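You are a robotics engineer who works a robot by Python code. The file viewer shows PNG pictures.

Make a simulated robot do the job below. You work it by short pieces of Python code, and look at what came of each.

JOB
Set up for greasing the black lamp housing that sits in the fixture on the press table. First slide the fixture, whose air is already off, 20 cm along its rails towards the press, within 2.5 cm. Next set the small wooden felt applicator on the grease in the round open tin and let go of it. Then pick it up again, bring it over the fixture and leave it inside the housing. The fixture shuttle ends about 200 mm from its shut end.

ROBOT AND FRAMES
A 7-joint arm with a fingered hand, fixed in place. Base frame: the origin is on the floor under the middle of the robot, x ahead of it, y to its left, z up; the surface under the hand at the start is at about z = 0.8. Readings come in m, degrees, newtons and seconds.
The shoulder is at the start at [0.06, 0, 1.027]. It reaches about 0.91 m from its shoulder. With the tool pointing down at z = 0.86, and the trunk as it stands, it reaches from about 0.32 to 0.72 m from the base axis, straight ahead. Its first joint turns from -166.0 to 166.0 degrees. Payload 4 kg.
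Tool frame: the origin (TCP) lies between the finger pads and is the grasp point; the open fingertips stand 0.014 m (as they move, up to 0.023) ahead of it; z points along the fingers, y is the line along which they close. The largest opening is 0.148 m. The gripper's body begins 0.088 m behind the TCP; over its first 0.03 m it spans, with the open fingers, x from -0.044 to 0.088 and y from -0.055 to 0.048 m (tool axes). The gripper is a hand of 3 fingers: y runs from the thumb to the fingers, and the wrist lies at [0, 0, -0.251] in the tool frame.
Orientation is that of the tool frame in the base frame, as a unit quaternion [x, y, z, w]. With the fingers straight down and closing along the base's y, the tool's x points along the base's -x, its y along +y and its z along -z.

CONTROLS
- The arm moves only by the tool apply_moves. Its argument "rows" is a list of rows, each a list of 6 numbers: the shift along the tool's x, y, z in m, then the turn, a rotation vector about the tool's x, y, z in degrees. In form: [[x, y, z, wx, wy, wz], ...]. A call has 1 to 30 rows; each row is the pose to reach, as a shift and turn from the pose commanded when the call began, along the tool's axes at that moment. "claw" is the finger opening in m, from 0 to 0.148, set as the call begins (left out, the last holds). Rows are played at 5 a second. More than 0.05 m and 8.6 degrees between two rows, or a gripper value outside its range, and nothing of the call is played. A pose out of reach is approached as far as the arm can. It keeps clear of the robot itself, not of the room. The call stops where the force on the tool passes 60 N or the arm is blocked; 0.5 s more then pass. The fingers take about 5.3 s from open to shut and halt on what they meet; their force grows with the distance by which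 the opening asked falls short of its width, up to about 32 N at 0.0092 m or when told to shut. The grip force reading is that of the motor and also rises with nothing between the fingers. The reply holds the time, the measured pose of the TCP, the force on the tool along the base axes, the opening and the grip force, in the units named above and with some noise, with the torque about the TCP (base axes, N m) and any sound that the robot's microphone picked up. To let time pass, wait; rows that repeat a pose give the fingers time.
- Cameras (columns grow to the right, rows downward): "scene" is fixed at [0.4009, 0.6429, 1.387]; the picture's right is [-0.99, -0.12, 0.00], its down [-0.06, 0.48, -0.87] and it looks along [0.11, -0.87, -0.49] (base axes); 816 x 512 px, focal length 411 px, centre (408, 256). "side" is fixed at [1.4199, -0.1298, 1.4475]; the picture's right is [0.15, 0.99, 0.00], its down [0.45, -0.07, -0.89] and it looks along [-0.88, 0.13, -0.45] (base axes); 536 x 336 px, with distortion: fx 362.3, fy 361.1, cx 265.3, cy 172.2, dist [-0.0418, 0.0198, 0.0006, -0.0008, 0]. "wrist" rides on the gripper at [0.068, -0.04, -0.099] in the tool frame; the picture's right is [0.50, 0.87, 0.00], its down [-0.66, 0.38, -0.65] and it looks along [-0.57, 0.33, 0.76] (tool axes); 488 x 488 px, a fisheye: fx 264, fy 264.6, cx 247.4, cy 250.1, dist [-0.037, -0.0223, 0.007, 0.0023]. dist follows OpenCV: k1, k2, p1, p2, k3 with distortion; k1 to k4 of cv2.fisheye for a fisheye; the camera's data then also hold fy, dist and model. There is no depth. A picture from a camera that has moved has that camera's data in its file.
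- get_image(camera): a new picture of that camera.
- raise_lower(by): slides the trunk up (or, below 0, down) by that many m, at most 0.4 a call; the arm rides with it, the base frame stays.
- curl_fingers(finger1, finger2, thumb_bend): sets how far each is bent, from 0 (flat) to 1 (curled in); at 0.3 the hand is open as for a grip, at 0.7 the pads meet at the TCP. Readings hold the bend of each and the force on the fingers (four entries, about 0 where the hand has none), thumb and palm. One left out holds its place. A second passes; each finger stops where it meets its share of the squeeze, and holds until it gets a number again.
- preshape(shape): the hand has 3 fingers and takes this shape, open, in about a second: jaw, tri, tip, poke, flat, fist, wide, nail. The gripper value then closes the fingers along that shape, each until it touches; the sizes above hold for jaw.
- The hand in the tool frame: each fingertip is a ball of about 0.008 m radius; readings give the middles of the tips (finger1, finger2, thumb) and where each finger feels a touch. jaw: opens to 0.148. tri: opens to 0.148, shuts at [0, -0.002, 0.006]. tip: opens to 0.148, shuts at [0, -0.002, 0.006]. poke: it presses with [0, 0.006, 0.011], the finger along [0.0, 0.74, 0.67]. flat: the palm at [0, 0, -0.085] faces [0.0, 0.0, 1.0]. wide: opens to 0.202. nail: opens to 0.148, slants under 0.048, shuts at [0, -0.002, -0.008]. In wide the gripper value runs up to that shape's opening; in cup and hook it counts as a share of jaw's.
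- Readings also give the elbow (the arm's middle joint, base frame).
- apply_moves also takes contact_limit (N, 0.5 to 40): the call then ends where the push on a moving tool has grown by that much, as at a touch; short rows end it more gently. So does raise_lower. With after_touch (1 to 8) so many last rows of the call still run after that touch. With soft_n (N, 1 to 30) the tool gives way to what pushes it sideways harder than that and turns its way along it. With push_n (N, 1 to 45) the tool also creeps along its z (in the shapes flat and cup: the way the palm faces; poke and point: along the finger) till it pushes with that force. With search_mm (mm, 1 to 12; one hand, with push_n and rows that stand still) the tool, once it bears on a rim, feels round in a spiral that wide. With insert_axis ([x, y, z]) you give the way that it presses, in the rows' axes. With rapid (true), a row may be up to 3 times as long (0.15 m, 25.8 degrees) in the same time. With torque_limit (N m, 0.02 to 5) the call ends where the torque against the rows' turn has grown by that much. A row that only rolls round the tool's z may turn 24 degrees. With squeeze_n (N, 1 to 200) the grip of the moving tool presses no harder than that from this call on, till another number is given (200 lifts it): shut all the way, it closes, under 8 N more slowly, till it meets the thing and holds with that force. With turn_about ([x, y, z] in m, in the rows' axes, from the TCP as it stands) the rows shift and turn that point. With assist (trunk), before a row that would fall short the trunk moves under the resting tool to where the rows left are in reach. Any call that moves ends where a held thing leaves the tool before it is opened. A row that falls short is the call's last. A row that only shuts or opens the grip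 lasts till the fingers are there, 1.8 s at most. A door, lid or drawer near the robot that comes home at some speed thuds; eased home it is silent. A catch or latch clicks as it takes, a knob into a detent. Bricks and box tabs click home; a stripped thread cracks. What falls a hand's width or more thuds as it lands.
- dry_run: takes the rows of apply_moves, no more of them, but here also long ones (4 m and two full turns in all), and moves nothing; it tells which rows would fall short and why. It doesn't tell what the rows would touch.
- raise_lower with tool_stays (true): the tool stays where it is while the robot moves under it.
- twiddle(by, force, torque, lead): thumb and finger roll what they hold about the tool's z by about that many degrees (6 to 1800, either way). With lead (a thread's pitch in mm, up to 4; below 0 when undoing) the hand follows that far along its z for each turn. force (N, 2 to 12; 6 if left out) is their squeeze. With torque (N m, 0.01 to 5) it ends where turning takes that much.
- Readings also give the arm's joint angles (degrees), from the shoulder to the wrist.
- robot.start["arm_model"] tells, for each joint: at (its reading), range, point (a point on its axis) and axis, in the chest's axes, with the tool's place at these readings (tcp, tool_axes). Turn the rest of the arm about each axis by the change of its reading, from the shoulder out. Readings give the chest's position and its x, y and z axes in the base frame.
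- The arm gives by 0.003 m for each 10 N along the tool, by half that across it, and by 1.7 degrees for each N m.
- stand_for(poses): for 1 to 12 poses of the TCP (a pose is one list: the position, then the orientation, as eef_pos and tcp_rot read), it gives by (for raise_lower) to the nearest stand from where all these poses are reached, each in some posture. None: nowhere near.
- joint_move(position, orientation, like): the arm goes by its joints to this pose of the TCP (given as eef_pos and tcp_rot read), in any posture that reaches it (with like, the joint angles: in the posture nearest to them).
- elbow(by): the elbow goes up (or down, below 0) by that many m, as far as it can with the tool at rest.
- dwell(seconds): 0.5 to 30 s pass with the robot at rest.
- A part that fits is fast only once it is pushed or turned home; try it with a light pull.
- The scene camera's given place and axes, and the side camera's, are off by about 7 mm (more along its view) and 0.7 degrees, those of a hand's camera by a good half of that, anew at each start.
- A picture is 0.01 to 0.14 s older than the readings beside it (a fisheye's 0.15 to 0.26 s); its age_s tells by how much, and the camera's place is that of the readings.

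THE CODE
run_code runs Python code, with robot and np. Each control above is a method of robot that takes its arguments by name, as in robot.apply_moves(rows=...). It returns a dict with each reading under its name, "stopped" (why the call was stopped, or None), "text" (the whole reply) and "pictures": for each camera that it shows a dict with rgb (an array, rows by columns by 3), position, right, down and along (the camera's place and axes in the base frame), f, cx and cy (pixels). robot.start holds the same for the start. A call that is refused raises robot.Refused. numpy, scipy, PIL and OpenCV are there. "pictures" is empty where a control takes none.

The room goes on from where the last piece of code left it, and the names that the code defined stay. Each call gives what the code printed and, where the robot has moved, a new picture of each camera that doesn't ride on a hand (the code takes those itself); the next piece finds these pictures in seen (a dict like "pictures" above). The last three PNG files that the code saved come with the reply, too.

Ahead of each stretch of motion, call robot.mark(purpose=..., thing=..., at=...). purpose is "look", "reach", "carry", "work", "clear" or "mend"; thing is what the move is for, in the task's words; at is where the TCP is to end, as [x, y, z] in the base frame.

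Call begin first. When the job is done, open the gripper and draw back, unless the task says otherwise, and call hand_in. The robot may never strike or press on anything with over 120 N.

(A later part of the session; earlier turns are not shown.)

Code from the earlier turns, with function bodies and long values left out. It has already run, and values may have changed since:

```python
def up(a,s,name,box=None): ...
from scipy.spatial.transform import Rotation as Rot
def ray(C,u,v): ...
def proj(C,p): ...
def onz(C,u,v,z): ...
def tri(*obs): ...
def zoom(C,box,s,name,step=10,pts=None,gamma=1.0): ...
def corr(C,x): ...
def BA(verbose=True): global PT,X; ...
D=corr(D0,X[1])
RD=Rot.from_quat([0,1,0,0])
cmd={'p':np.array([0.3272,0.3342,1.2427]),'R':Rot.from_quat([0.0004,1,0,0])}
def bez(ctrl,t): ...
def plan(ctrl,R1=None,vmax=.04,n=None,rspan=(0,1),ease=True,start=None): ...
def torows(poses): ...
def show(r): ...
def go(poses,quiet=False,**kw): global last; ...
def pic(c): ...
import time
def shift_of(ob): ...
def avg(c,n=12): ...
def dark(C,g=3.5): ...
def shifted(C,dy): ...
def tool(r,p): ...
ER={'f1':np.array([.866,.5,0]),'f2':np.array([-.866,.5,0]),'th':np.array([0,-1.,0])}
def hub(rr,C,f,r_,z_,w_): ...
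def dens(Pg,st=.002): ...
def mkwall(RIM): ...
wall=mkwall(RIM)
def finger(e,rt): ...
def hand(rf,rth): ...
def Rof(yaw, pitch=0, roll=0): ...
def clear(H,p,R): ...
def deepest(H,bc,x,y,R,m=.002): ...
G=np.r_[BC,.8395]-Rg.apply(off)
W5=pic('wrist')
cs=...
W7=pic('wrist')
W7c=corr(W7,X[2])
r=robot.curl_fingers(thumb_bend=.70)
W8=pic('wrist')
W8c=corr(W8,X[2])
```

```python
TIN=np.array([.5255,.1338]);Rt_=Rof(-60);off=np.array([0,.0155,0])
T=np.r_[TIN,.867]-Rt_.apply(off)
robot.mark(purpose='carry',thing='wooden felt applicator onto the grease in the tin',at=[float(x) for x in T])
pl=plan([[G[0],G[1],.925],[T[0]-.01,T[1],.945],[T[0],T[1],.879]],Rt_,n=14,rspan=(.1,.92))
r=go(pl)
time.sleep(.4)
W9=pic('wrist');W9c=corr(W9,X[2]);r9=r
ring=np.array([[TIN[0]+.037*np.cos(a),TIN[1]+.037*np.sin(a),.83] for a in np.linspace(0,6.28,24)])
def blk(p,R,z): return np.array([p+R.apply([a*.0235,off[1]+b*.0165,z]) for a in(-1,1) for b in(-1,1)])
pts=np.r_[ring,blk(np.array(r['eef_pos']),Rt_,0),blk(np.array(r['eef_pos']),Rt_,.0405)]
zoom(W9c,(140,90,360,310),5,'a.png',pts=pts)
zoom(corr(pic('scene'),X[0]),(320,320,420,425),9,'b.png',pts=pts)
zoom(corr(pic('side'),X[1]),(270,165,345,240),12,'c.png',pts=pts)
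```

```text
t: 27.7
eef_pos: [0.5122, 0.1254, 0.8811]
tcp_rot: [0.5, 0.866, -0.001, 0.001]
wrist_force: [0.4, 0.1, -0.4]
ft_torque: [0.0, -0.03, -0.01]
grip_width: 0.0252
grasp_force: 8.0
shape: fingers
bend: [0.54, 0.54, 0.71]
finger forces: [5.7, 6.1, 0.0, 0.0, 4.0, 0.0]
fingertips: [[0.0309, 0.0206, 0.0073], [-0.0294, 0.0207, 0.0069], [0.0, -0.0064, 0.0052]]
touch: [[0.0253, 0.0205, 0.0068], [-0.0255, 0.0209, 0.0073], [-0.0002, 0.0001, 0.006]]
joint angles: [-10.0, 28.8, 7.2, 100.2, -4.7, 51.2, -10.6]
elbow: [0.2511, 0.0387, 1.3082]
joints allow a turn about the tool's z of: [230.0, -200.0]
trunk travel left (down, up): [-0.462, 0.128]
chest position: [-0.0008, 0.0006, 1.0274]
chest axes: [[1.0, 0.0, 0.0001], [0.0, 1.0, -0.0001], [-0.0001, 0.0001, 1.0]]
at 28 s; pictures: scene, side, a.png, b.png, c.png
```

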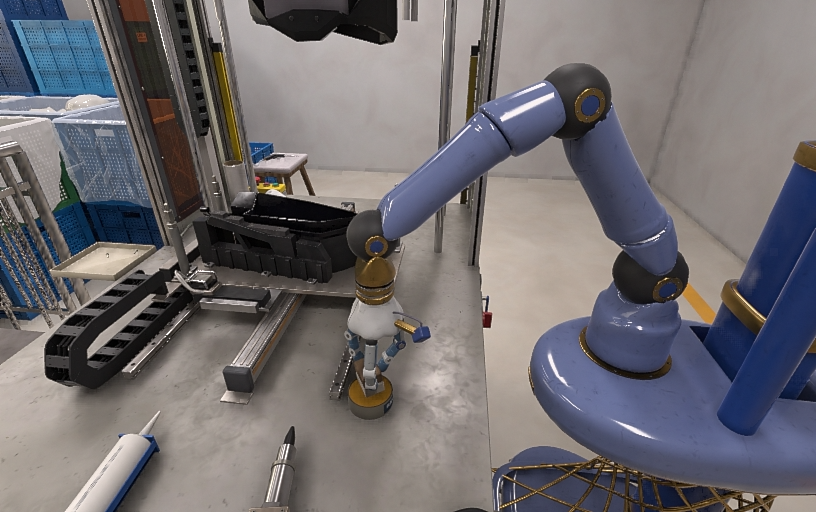

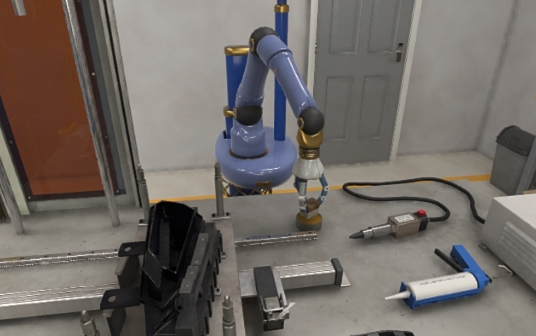

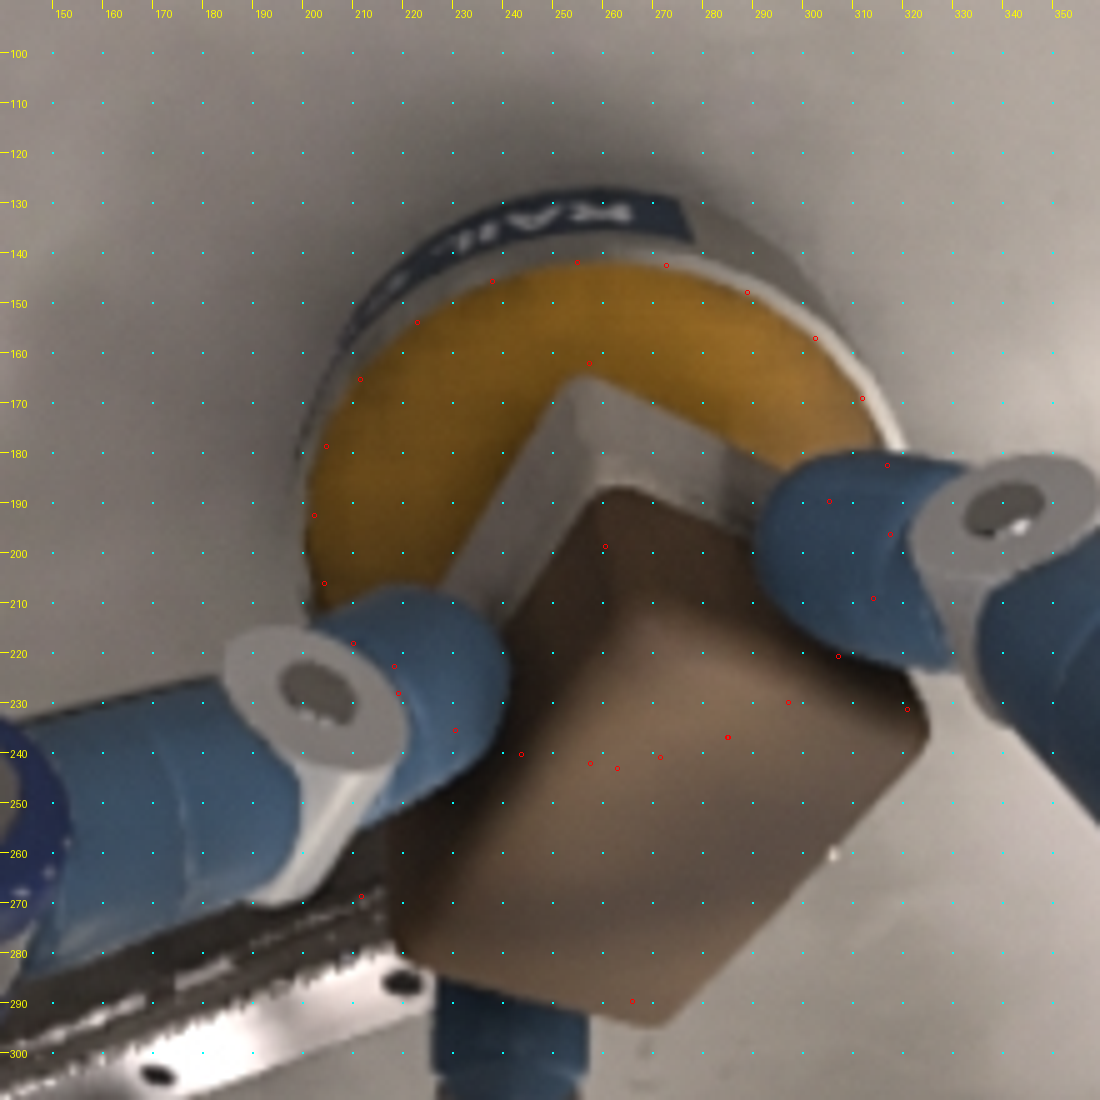

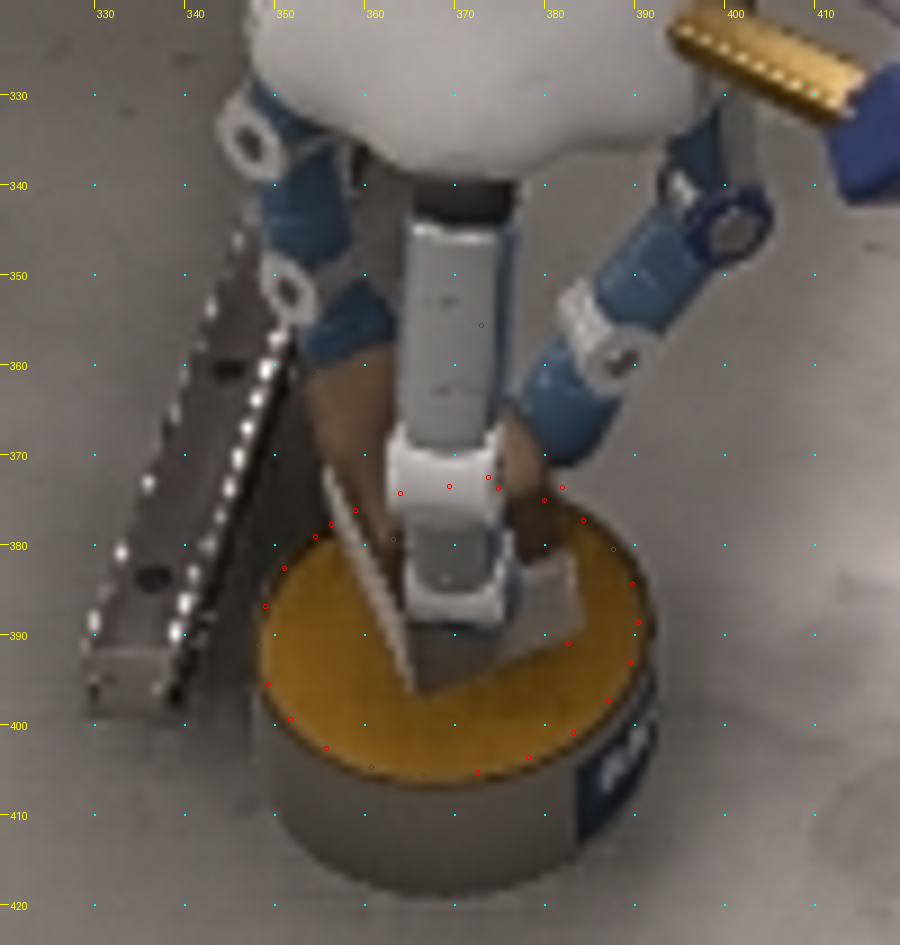

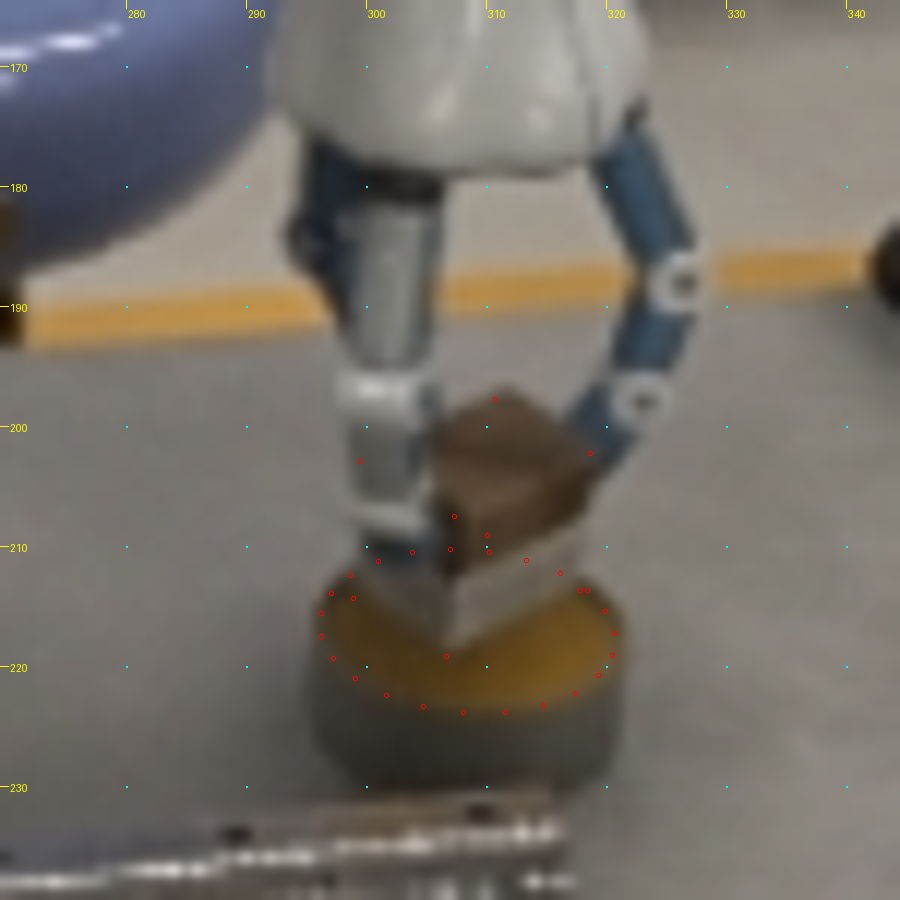

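```python
tg=np.r_[T[:2]+Rt_.apply([0,.001,0])[:2],.861]
r=go(plan([tg],n=6,ease=False),contact_limit=2.5)
time.sleep(.3)
W10=pic('wrist');W10c=corr(W10,X[2]);r10=r
pts=np.r_[ring,blk(np.array(r['eef_pos']),Rt_,0),blk(np.array(r['eef_pos']),Rt_,.0405)]
zoom(W10c,(140,90,360,310),5,'a.png',pts=pts)
zoom(corr(pic('scene'),X[0]),(320,320,420,425),9,'b.png',pts=pts)
zoom(corr(pic('side'),X[1]),(270,165,345,240),12,'c.png',pts=pts)
```

```text
STOPPED stopped in row 5: the force on the tool changed by as much as was asked; the commanded pose now lies on the row's line, as far along as the tool got
t: 29.1
eef_pos: [0.5117, 0.1266, 0.87]
tcp_rot: [0.5, 0.866, 0.0, 0.002]
wrist_force: [0.0, 0.6, 0.6]
ft_torque: [-0.01, 0.01, -0.01]
grip_width: 0.0249
grasp_force: 8.2
shape: fingers
bend: [0.54, 0.54, 0.71]
finger forces: [5.7, 6.0, 0.0, 0.1, 3.5, 0.0]
fingertips: [[0.0309, 0.0206, 0.0073], [-0.0294, 0.0207, 0.0069], [-0.0001, -0.005, 0.0051]]
touch: [[0.0249, 0.0203, 0.0071], [-0.0244, 0.0211, 0.0071], [-0.0005, 0.0005, 0.0048]]
joint angles: [-10.1, 29.8, 7.1, 100.4, -4.9, 50.0, -10.5]
elbow: [0.2548, 0.0403, 1.3019]
joints allow a turn about the tool's z of: [230.0, -200.0]
trunk travel left (down, up): [-0.462, 0.128]
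chest position: [-0.0006, 0.0006, 1.0273]
chest axes: [[1.0, 0.0, -0.0001], [0.0, 1.0, -0.0001], [0.0001, 0.0001, 1.0]]
stopped in row 5: the force on the tool changed by as much as was asked; the commanded pose now lies on the row's line, as far along as the tool got
at 29 s; pictures: scene, side, a.png, b.png, c.png
```

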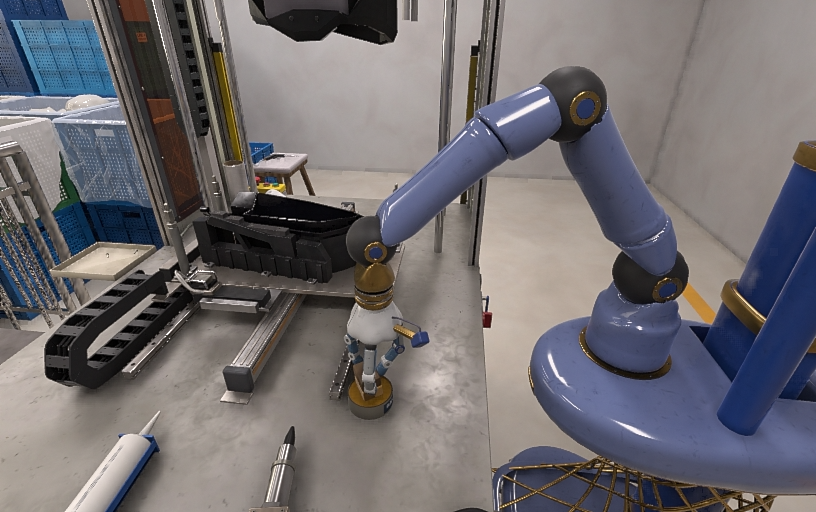

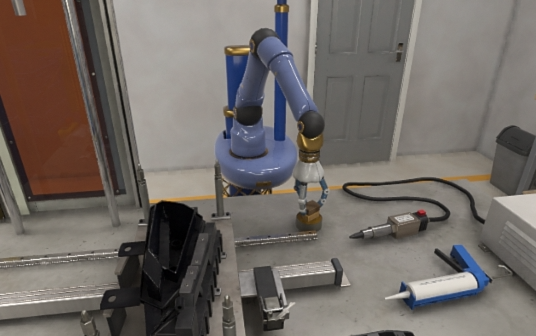

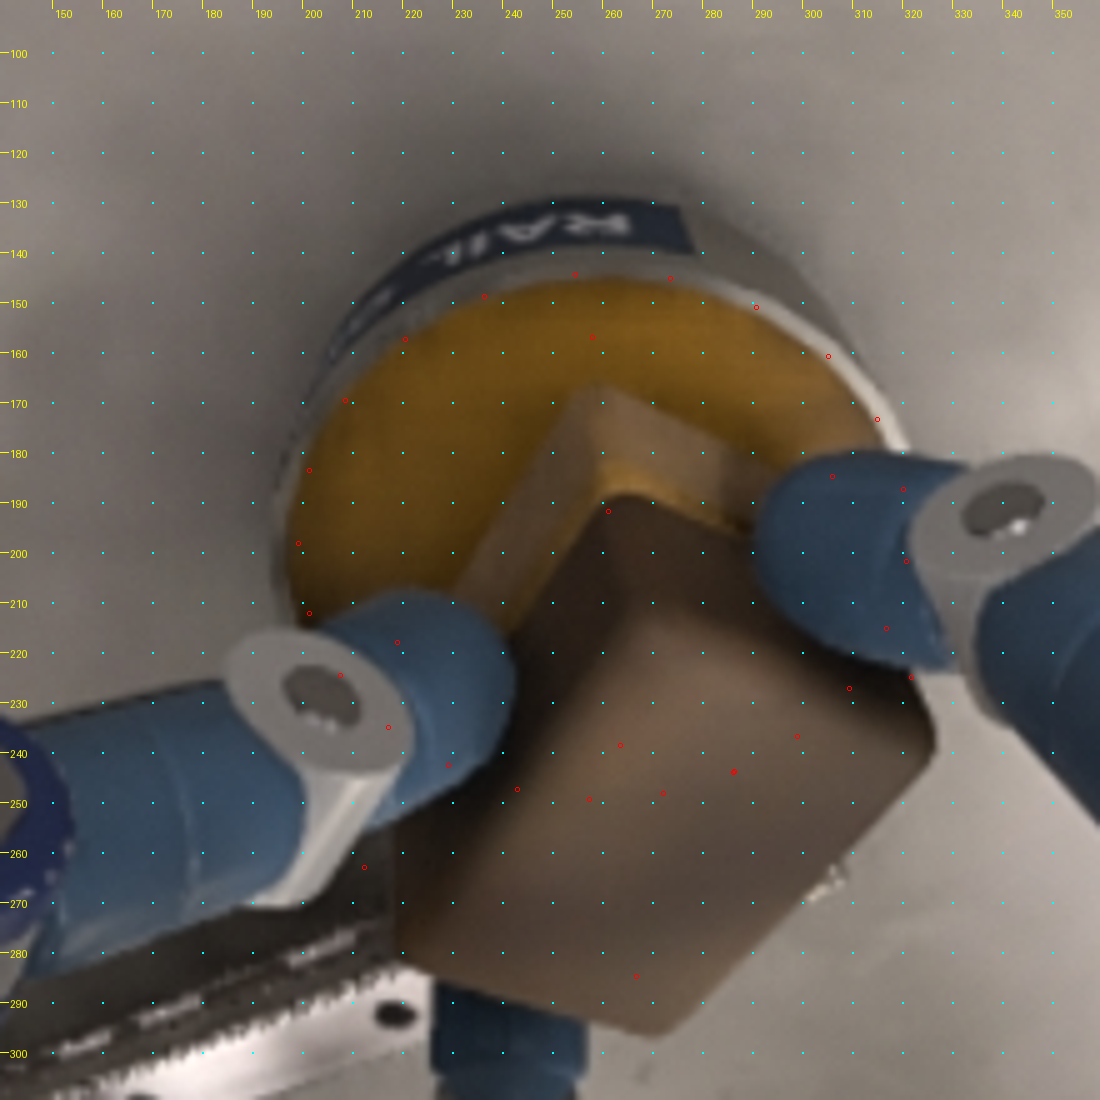

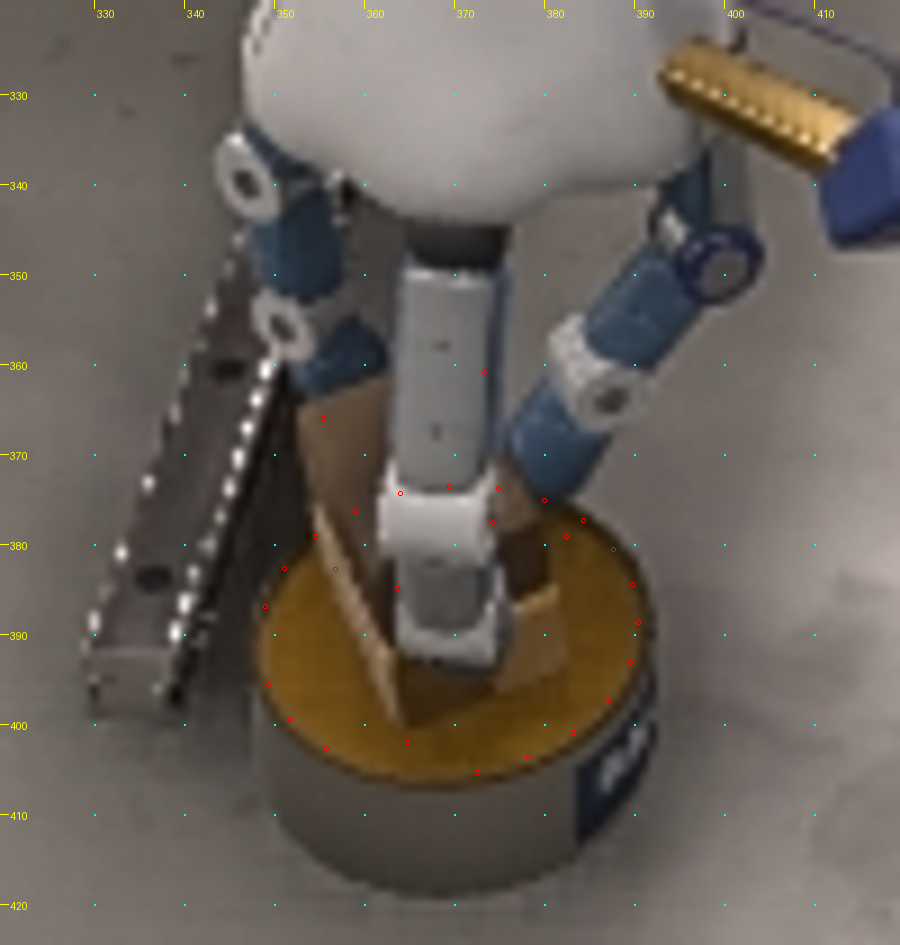

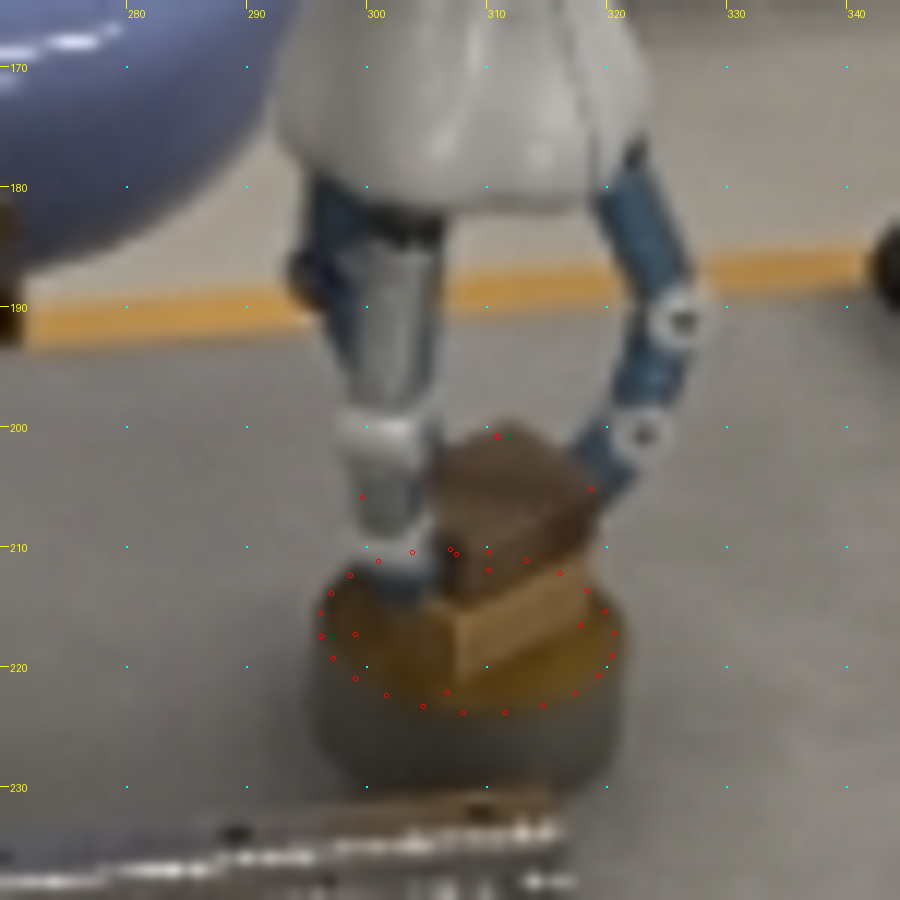

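```python
robot.mark(purpose='clear',thing='wooden felt applicator on the grease',at=[float(x) for x in cmd['p']])
r=robot.curl_fingers(finger1=.44,finger2=.44,thumb_bend=.56);show(r)
r=robot.dwell(seconds=1.5);show(r)
W11=pic('wrist');W11c=corr(W11,X[2]);r11=r
pts=np.r_[ring,blk(np.array(r['eef_pos']),Rt_,0),blk(np.array(r['eef_pos']),Rt_,.0405)]
S11=corr(pic('scene'),X[0]);D11=corr(pic('side'),X[1])
zoom(W11c,(140,90,360,310),5,'a.png',pts=pts)
zoom(S11,(320,320,420,425),9,'b.png',pts=pts)
zoom(D11,(270,165,345,240),12,'c.png',pts=pts)
```

```text
t: 30.4
eef_pos: [0.5117, 0.1267, 0.8698]
tcp_rot: [0.5, 0.866, 0.0, 0.002]
wrist_force: [-0.6, 0.5, -0.5]
mean force: [0.09, -0.3, -0.33]
ft_torque: [0.0, 0.02, -0.02]
grip_width: 0.0597
grasp_force: 0.0
shape: fingers
bend: [0.44, 0.44, 0.58]
finger forces: [0.0, 0.0, 0.0, 0.1, 0.1, 0.0]
fingertips: [[0.0482, 0.0282, 0.0057], [-0.0483, 0.028, 0.0071], [0.0, -0.029, 0.0057]]
joint angles: [-10.1, 29.9, 7.1, 100.4, -4.9, 50.0, -10.4]
elbow: [0.2562, 0.0401, 1.3008]
trunk travel left (down, up): [-0.462, 0.128]
chest position: [-0.0006, 0.0006, 1.0274]
chest axes: [[1.0, 0.0, -0.0001], [0.0, 1.0, -0.0001], [0.0001, 0.0001, 1.0]]
t: 31.9
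eef_pos: [0.5117, 0.1267, 0.8698]
tcp_rot: [0.5, 0.866, 0.0, 0.002]
wrist_force: [0.3, -0.4, 0.8]
mean force: [-0.02, -0.07, -0.1]
ft_torque: [-0.02, -0.02, -0.02]
grip_width: 0.0632
grasp_force: 0.0
shape: fingers
bend: [0.44, 0.44, 0.56]
finger forces: [0.1, 0.1, 0.0, 0.0, 0.0, 0.1]
fingertips: [[0.0482, 0.0282, 0.0057], [-0.0483, 0.028, 0.0071], [0.0, -0.034, 0.0059]]
joint angles: [-10.1, 29.9, 7.1, 100.4, -4.9, 50.0, -10.4]
elbow: [0.2562, 0.0401, 1.3008]
trunk travel left (down, up): [-0.462, 0.128]
chest position: [-0.0006, 0.0006, 1.0274]
chest axes: [[1.0, 0.0, -0.0001], [0.0, 1.0, -0.0001], [0.0001, 0.0001, 1.0]]
at 32 s; pictures: scene, side, a.png, b.png, c.png
```

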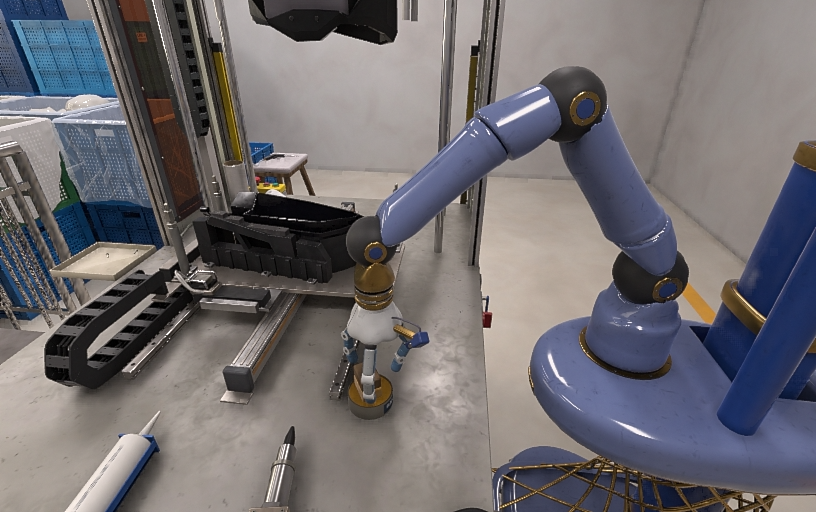

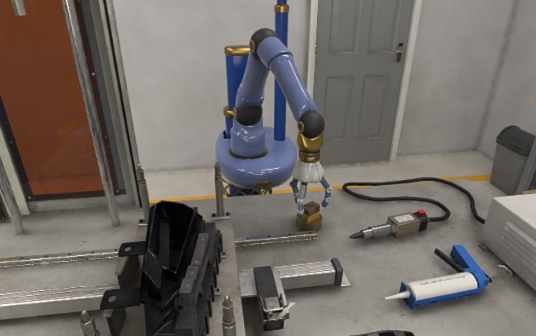

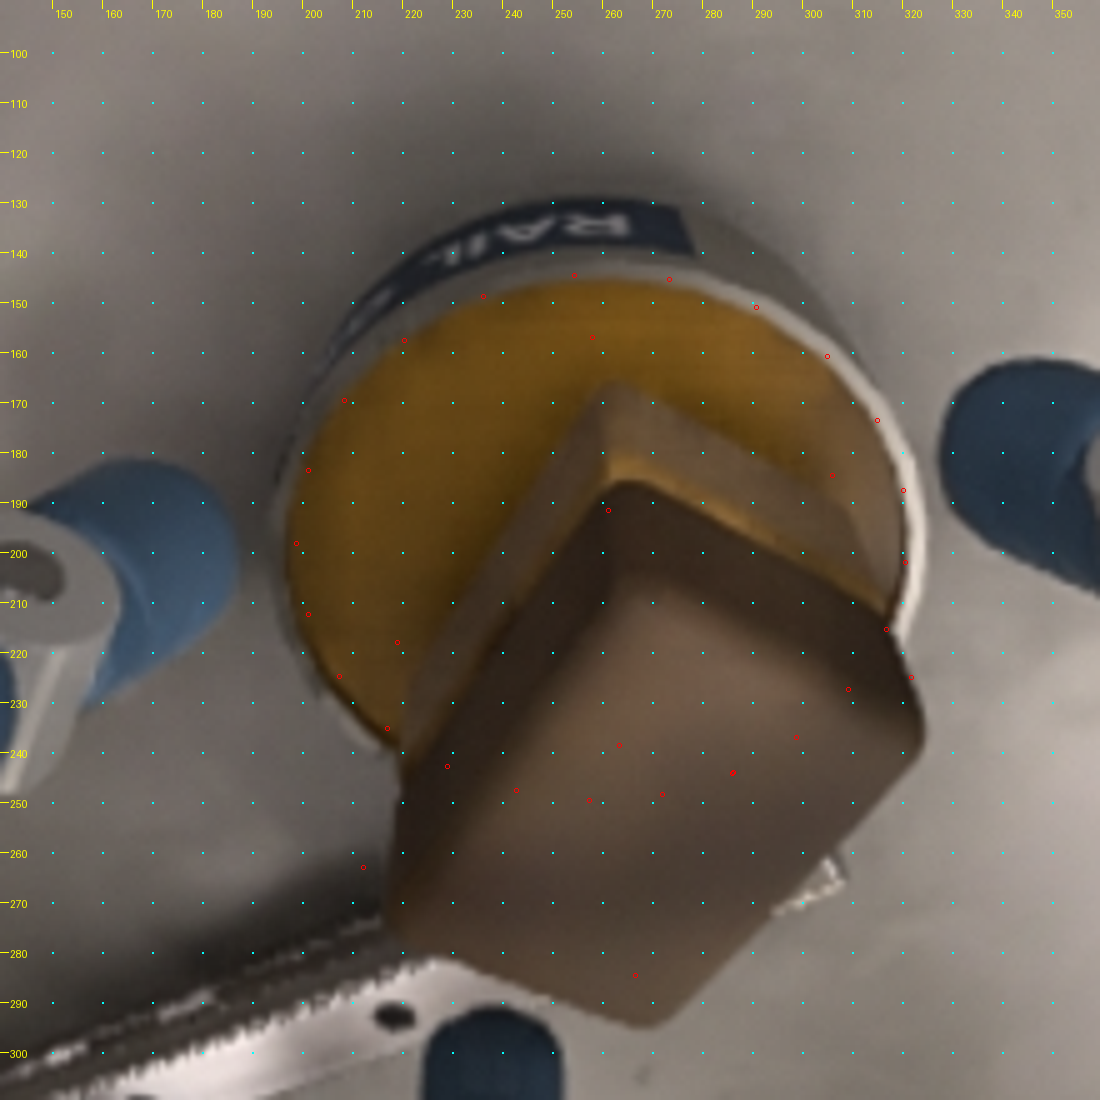

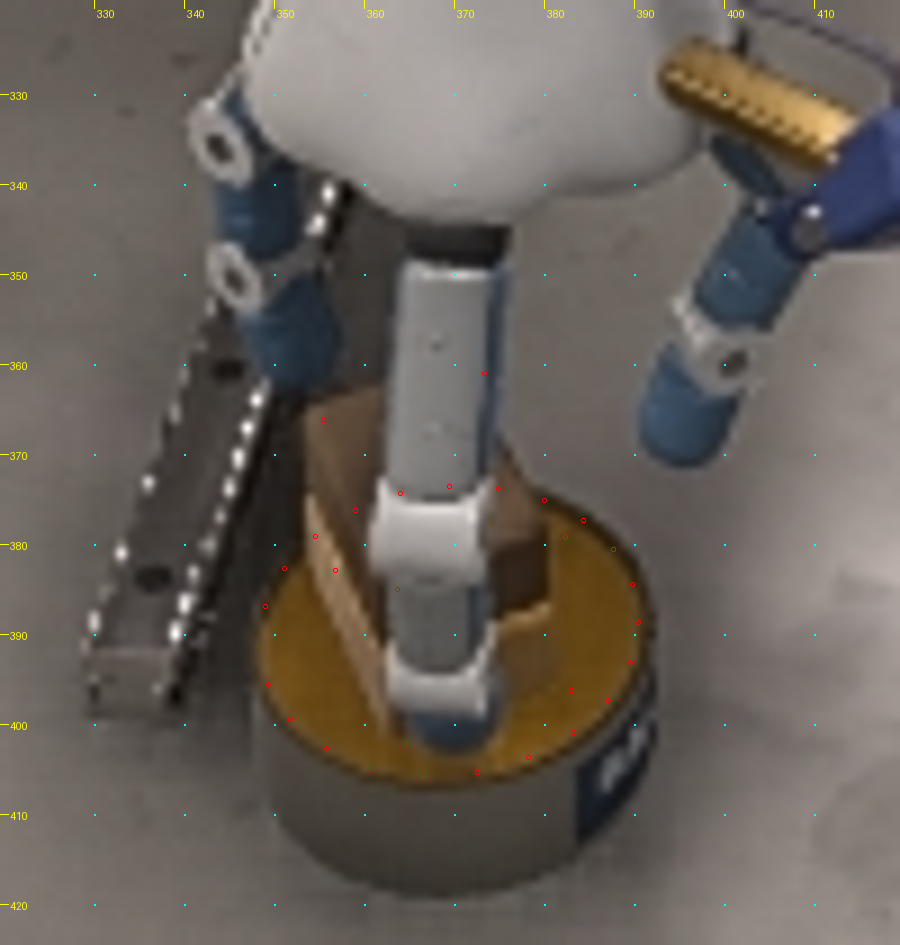

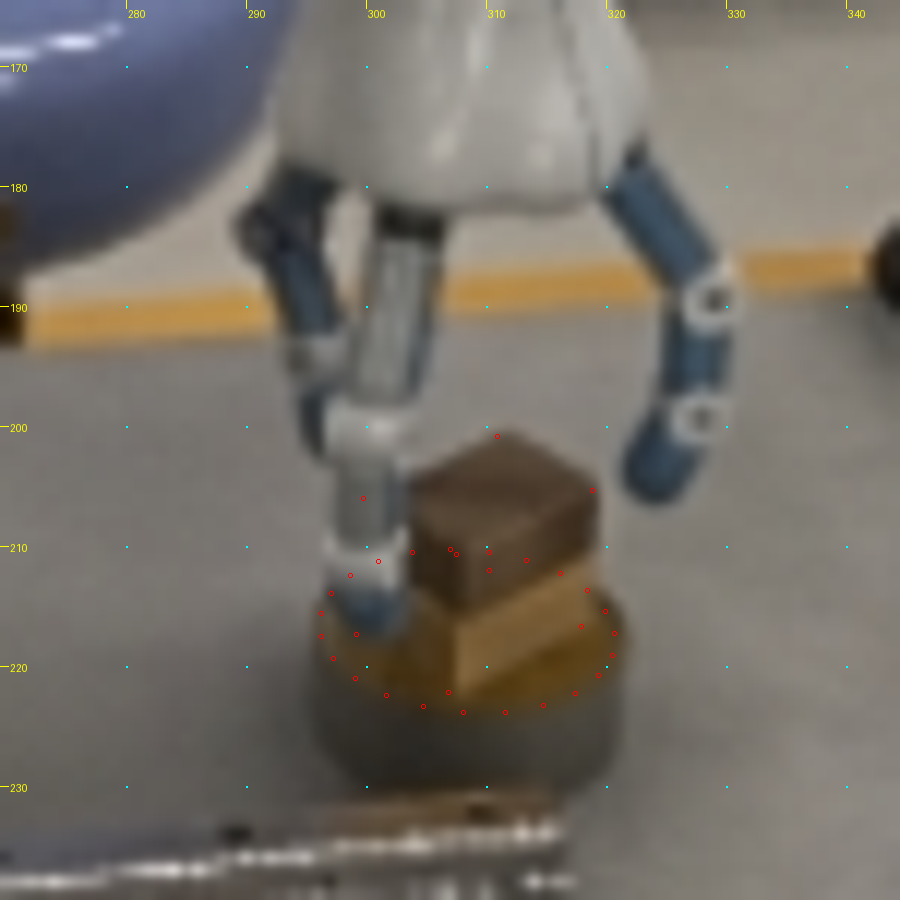

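```python
for z in (.866,.868,.870):
    q=np.array([tool(r11,onz(W11c,u,v,z)) for u,v in [(263,202),(327,238),(269,297),(215,275)]]);print(z,q.tolist(),q.mean(0))
W5c=corr(W5,X[2])
print(tri((D,175.5,242.5),(W5c,98,262)),tri((D,173,268),(W5c,98,262)),tri((D,173,268),(W5c,94,292)))
zoom(dark(W5c,5),(70,230,130,340),10,'a.png',gamma=.7,step=5,pts=[[.716,-.237,.925],[.686,-.242,.9],[.8,-.237,.92],[.766,-.243,.89]])
H=hand(.040,.009);bc=np.array([0,.016,.021])
res=[]
for x in(.70,.71,.72,.73,.74,.75,.76):
  for pt in (10,15,20,25):
    best=min((deepest(H,bc,x,y,Rof(180+dy,pt,ro)),y,dy,ro) for y in np.arange(-.252,-.23,.004) for dy in(0,10,20) for ro in(0,8,16))
    R=Rof(180+best[2],pt,best[3]);p=np.array([x,best[1],best[0]])-R.apply(bc);wr=p+R.apply([0,0,-.251])-[.06,0,1.027]
    print(x,pt,np.round(best,3),'reach',np.linalg.norm(wr).round(3),np.linalg.norm(wr-[0,0,.12]).round(3))
```

```text
0.866 [[0.0178, 0.0036, 0.0037], [0.0171, 0.0422, 0.0038], [-0.0358, 0.042, 0.004], [-0.0347, 0.0055, 0.0039]] [-0.0089    0.023325  0.00385 ]
0.868 [[0.0187, 0.0029, 0.0017], [0.0181, 0.0407, 0.0018], [-0.0338, 0.0405, 0.002], [-0.0327, 0.0047, 0.0019]] [-0.007425  0.0222    0.00185 ]
0.87 [[0.0197, 0.0022, -0.0003], [0.019, 0.0392, -0.0002], [-0.0318, 0.039, -0.0], [-0.0307, 0.004, -0.0001]] [-0.00595  0.0211  -0.00015]
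(array([ 0.7605, -0.229 ,  0.9555]), [0.0014, 0.0014]) (array([ 0.8029, -0.237 ,  0.9221]), [0.0004, 0.0004]) (array([ 0.8393, -0.2296,  0.9529]), [0.0008, 0.0008])
0.7 10 [ 0.97  -0.244 10.    16.   ] reach 0.694 0.668
0.7 15 [ 0.974 -0.244 10.    16.   ] reach 0.673 0.647
0.7 20 [ 0.98  -0.248 10.     8.   ] reach 0.641 0.613
0.7 25 [ 0.984 -0.248 10.     8.   ] reach 0.62 0.592
0.71 10 [ 0.966 -0.24  10.    16.   ] reach 0.7 0.675
0.71 15 [ 0.97  -0.248  0.     0.   ] reach 0.657 0.63
0.71 20 [ 0.972 -0.252  0.     0.   ] reach 0.637 0.61
0.71 25 [ 0.974 -0.252  0.     0.   ] reach 0.616 0.589
0.72 10 [ 0.958 -0.236 10.    16.   ] reach 0.704 0.681
0.72 15 [ 0.96  -0.236 10.    16.   ] reach 0.683 0.66
0.72 20 [ 0.964 -0.24   0.     8.   ] reach 0.653 0.628
0.72 25 [ 0.968 -0.24  10.    16.   ] reach 0.642 0.619
0.73 10 [ 0.962 -0.236 10.    16.   ] reach 0.714 0.691
0.73 15 [ 0.962 -0.236 10.    16.   ] reach 0.692 0.669
0.73 20 [ 0.964 -0.236 10.    16.   ] reach 0.67 0.647
0.73 25 [ 0.966 -0.236 10.    16.   ] reach 0.649 0.626
0.74 10 [ 0.966 -0.236 10.    16.   ] reach 0.724 0.7
0.74 15 [ 0.966 -0.236 10.    16.   ] reach 0.702 0.678
0.74 20 [ 0.968 -0.236 10.    16.   ] reach 0.68 0.657
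0.74 25 [ 0.97  -0.236 10.    16.   ] reach 0.658 0.635
0.75 10 [ 0.972 -0.236 10.    16.   ] reach 0.734 0.71
0.75 15 [ 0.97  -0.236 10.    16.   ] reach 0.711 0.688
0.75 20 [ 0.972 -0.236 10.    16.   ] reach 0.69 0.666
0.75 25 [ 0.974 -0.236 10.    16.   ] reach 0.668 0.645
0.76 10 [ 0.974 -0.232 10.    16.   ] reach 0.742 0.717
0.76 15 [ 0.976 -0.236 10.    16.   ] reach 0.722 0.697
0.76 20 [ 0.976 -0.236 10.    16.   ] reach 0.699 0.675
0.76 25 [ 0.976 -0.232  0.    16.   ] reach 0.678 0.654
at 32 s; pictures: a.png
```

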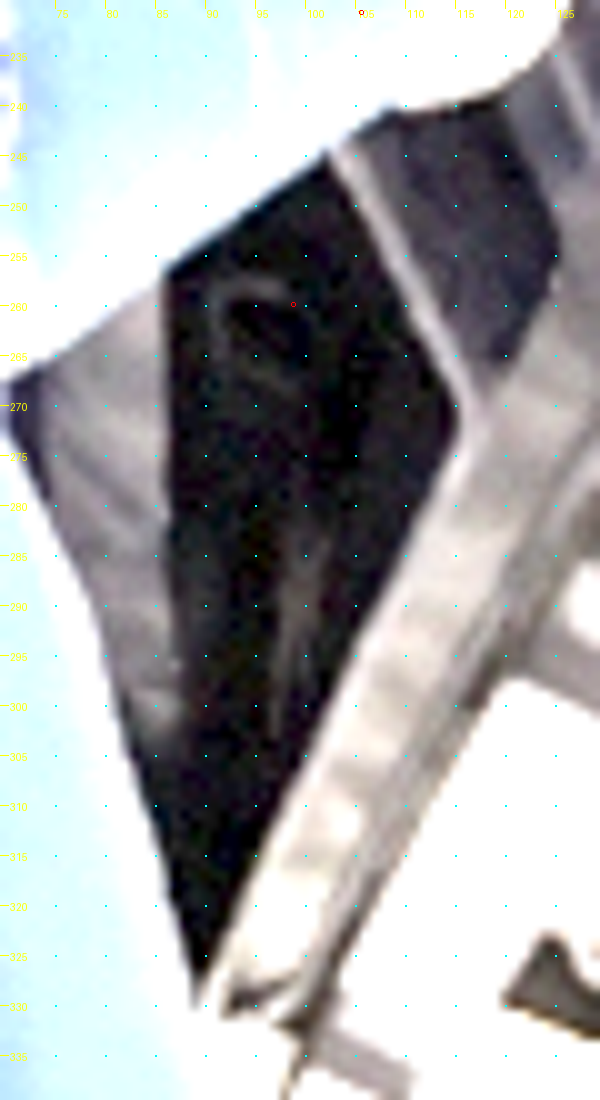

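```python
from scipy.optimize import differential_evolution
from scipy.ndimage import map_coordinates
# distance field of the walls
gx=np.arange(.55,.92,.002);gy=np.arange(-.40,-.08,.002);gz=np.arange(.88,1.16,.002)
def mkfield(wall):
    Gd=np.stack(np.meshgrid(gx,gy,gz,indexing='ij'),-1)
    return np.minimum(wall.query(Gd.reshape(-1,3),distance_upper_bound=.06,workers=-1)[0],.06).reshape(Gd.shape[:3])
FD=mkfield(wall)
def dist(Pn): return map_coordinates(FD,((Pn-[gx[0],gy[0],gz[0]])/.002).T,order=1,mode='constant',cval=.06)
def fullhand(rf,rth):
    p,r_=hand(rf,rth);ex=[];er=[]
    for e in ER.values():
        ex+=[e*.034+[0,0,-.1],-e*.02+[0,0,-.1]];er+=[.016,.016]
    ex+=[[.075,-.043,-.107]];er+=[.018]
    return np.r_[p,np.array(ex)],np.r_[r_,er]
H=fullhand(.039,.009);PIN=np.array([0,.0175,.0065])
def Rh(yaw,pitch,roll): # roll about the pinch axis (tool x), pitch of that axis, then heading
    return Rot.from_euler('z',yaw[1],degrees=True)*Rot.from_euler('y',-pitch,degrees=True)*Rot.from_euler('x',roll,degrees=True)*Rot.from_euler('z',yaw[0],degrees=True)*RD
def clr(pin,R,H=H): return (dist(R.apply(H[0]-PIN)+pin)-H[1]).min()-.0015
def reach(pin,R,tr=.12): return np.linalg.norm(pin+R.apply([0,0,-.251]-PIN)-[.06,0,1.027+tr])
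for y0,rr in((180,(-10,50)),(0,(-55,10))):
  for zp in(.945,.955,.965,.975):
    def cost(v):
        R=Rh((y0,v[2]),v[3],v[4]);pin=np.array([v[0],v[1],zp])
        return -clr(pin,R)+max(0,reach(pin,R)-.652)
    s=differential_evolution(cost,[(.70,.79),(-.25,-.218),(-25,25),(0,40),rr],seed=1,maxiter=80,popsize=15,tol=1e-4,polish=False)
    print(y0,zp,s.x.round(3),'clear',round(-s.fun,4))
```

```text
180 0.945 [ 0.79  -0.218 -8.487 26.455 -1.104] clear -0.0002
180 0.955 [ 0.738 -0.235  4.729 32.596 19.73 ] clear -0.001
180 0.965 [ 0.727 -0.238  0.34  29.585 20.597] clear 0.0019
180 0.975 [ 0.725 -0.239 -5.714 38.865 26.116] clear 0.0045
0 0.945 [  0.7    -0.218 -24.99    5.95   -3.759] clear -0.0004
0 0.955 [  0.7    -0.218 -24.922   5.809  -0.173] clear -0.0004
0 0.965 [  0.7    -0.218 -24.997   5.838   2.184] clear -0.0004
0 0.975 [  0.786  -0.225  11.835  39.345 -29.34 ] clear 0.0
at 32 s; pictures: none, as the robot has not moved
```

```python
robot.mark(purpose='reach',thing='wooden felt applicator',at=[float(x) for x in cmd['p']])
r=robot.curl_fingers(finger1=.585,finger2=.585,thumb_bend=.695);show(r)
time.sleep(.3)
W12=pic('wrist');W12c=corr(W12,X[2]);r12=r
zoom(W12c,(140,90,360,310),5,'a.png')
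```

```text
t: 33.2
eef_pos: [0.5117, 0.1267, 0.8698]
tcp_rot: [0.5, 0.866, 0.0, 0.002]
wrist_force: [0.4, 0.2, -0.5]
mean force: [-0.09, 0.02, 0.17]
ft_torque: [0.0, -0.04, 0.03]
grip_width: 0.0274
grasp_force: 3.4
shape: fingers
bend: [0.55, 0.56, 0.68]
finger forces: [3.6, 3.6, 0.1, 0.0, 0.0, 0.0]
fingertips: [[0.0314, 0.0167, 0.0073], [-0.0302, 0.0162, 0.0058], [-0.0005, -0.0118, 0.0058]]
touch: [[0.0252, 0.0159, 0.0071], [-0.0241, 0.0162, 0.0074], -]
joint angles: [-10.1, 29.9, 7.1, 100.4, -4.9, 50.0, -10.4]
elbow: [0.2562, 0.0401, 1.3008]
trunk travel left (down, up): [-0.462, 0.128]
chest position: [-0.0006, 0.0006, 1.0274]
chest axes: [[1.0, 0.0, -0.0001], [0.0, 1.0, -0.0001], [0.0001, 0.0001, 1.0]]
at 33 s; pictures: scene, side, a.png
```

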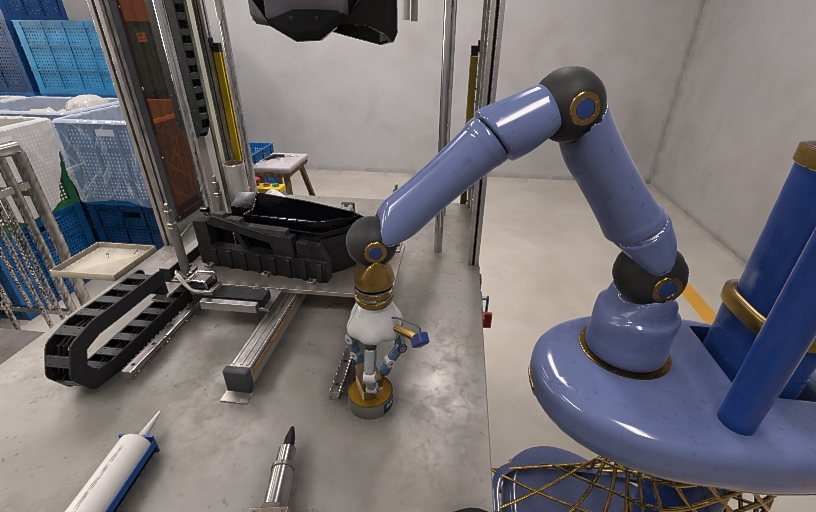

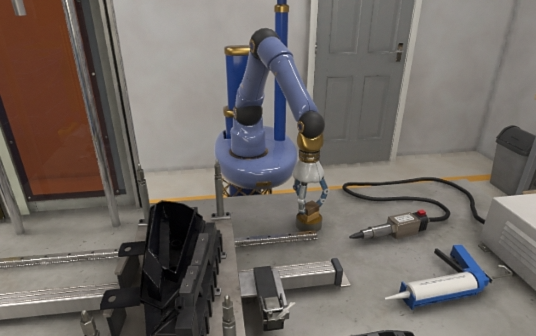

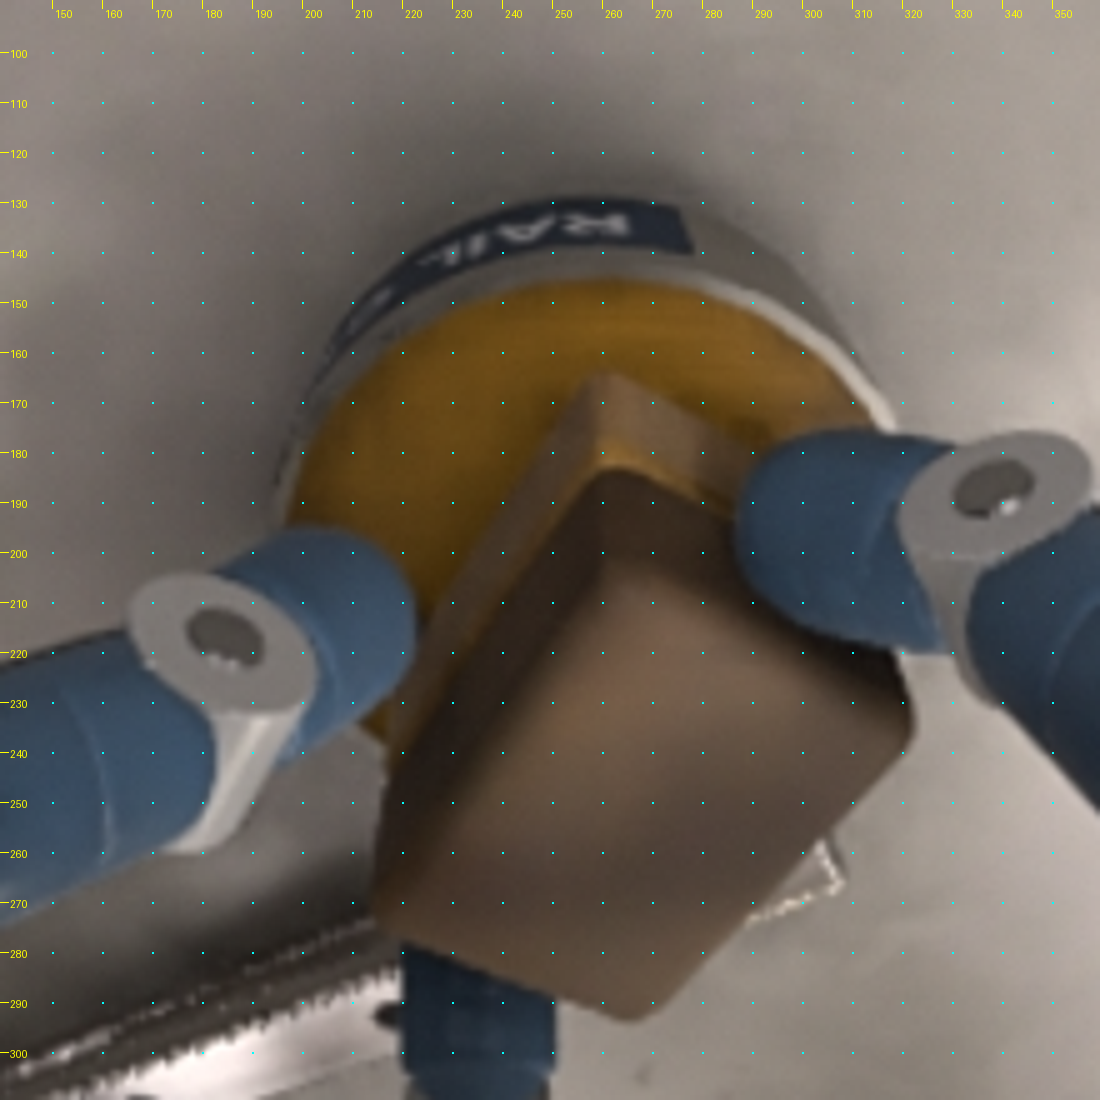

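```python
r=robot.curl_fingers(finger1=.585,finger2=.585,thumb_bend=.70);show(r)
time.sleep(.3)
W12=pic('wrist');W12c=corr(W12,X[2]);r12=r
zoom(W12c,(140,90,360,310),5,'a.png')
ft=np.array(r['fingertips']);PIN=ft[:2].mean(0);print(PIN)
BL=np.array([[a*.024,PIN[1]+b*.0175,z] for a in np.linspace(-1,1,5) for b in(-1,1) for z in np.linspace(0,.041,5)])
Rf=Rh((180,2),27,16);pinF=np.array([.729,-.238,.968])
for d in ([-.0,0,.1],[-.02,-.005,.1],[-.03,-.01,.1],[-.04,-.01,.1],[-.02,0,.1]):
    print(d,[ (round(clr(pinF+np.array(d)*t,Rf),4),round(dist(Rf.apply(BL-PIN)+pinF+np.array(d)*t).min(),3)) for t in(0,.1,.2,.3,.4,.5,.6,.8,1)],reach(pinF+d,Rf,0).round(3),reach(pinF+d,Rf).round(3))
print(reach(pinF,Rf,0),reach(pinF,Rf),'wrist',pinF+Rf.apply([0,0,-.251]-PIN))
```

```text
t: 34.1
eef_pos: [0.5116, 0.1267, 0.8701]
tcp_rot: [0.5, 0.866, 0.0, 0.002]
wrist_force: [-0.1, -0.8, 1.2]
mean force: [-0.05, -0.4, 0.62]
ft_torque: [0.0, -0.01, 0.01]
grip_width: 0.0256
grasp_force: 7.3
shape: fingers
bend: [0.54, 0.56, 0.7]
finger forces: [7.2, 7.0, 0.0, 0.1, 1.2, 0.0]
fingertips: [[0.0321, 0.0191, 0.0067], [-0.0289, 0.0188, 0.0074], [-0.0002, -0.0067, 0.0066]]
touch: [[0.0259, 0.0192, 0.0071], [-0.0236, 0.018, 0.0067], [-0.0001, -0.0002, 0.0055]]
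joint angles: [-10.1, 29.8, 7.2, 100.4, -4.9, 50.0, -10.5]
elbow: [0.255, 0.0384, 1.3026]
trunk travel left (down, up): [-0.462, 0.128]
chest position: [-0.0007, 0.0006, 1.0274]
chest axes: [[1.0, 0.0, 0.0], [0.0, 1.0, -0.0001], [0.0, 0.0001, 1.0]]
[0.0016  0.01895 0.00705]
[-0.0, 0, 0.1] [(np.float64(-0.0011), np.float64(0.014)), (np.float64(-0.0005), np.float64(0.014)), (np.float64(0.005), np.float64(0.014)), (np.float64(0.011), np.float64(0.014)), (np.float64(0.0168), np.float64(0.014)), (np.float64(0.0205), np.float64(0.015)), (np.float64(0.026), np.float64(0.019)), (np.float64(0.0401), np.float64(0.026)), (np.float64(0.0405), np.float64(0.034))] 0.682 0.645
[-0.02, -0.005, 0.1] [(np.float64(-0.0011), np.float64(0.014)), (np.float64(0.0003), np.float64(0.015)), (np.float64(0.006), np.float64(0.015)), (np.float64(0.013), np.float64(0.016)), (np.float64(0.0154), np.float64(0.017)), (np.float64(0.0191), np.float64(0.019)), (np.float64(0.0245), np.float64(0.022)), (np.float64(0.0367), np.float64(0.025)), (np.float64(0.0405), np.float64(0.035))] 0.668 0.63
[-0.03, -0.01, 0.1] [(np.float64(-0.0011), np.float64(0.014)), (np.float64(0.0009), np.float64(0.015)), (np.float64(0.0069), np.float64(0.015)), (np.float64(0.0126), np.float64(0.015)), (np.float64(0.0138), np.float64(0.016)), (np.float64(0.0175), np.float64(0.018)), (np.float64(0.0225), np.float64(0.02)), (np.float64(0.0356), np.float64(0.024)), (np.float64(0.0405), np.float64(0.034))] 0.662 0.624
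[-0.04, -0.01, 0.1] [(np.float64(-0.0011), np.float64(0.014)), (np.float64(0.0011), np.float64(0.015)), (np.float64(0.0066), np.float64(0.015)), (np.float64(0.0114), np.float64(0.015)), (np.float64(0.0111), np.float64(0.017)), (np.float64(0.0149), np.float64(0.019)), (np.float64(0.0191), np.float64(0.018)), (np.float64(0.0334), np.float64(0.021)), (np.float64(0.0405), np.float64(0.036))] 0.655 0.616
[-0.02, 0, 0.1] [(np.float64(-0.0011), np.float64(0.014)), (np.float64(-0.0002), np.float64(0.014)), (np.float64(0.0053), np.float64(0.014)), (np.float64(0.0117), np.float64(0.015)), (np.float64(0.0146), np.float64(0.015)), (np.float64(0.0177), np.float64(0.017)), (np.float64(0.0228), np.float64(0.02)), (np.float64(0.035), np.float64(0.023)), (np.float64(0.0405), np.float64(0.038))] 0.666 0.628
0.6496203117692082 0.6297457829257356 wrist [ 0.61450661 -0.29494276  1.19294499]
at 34 s; pictures: scene, side, a.png
```

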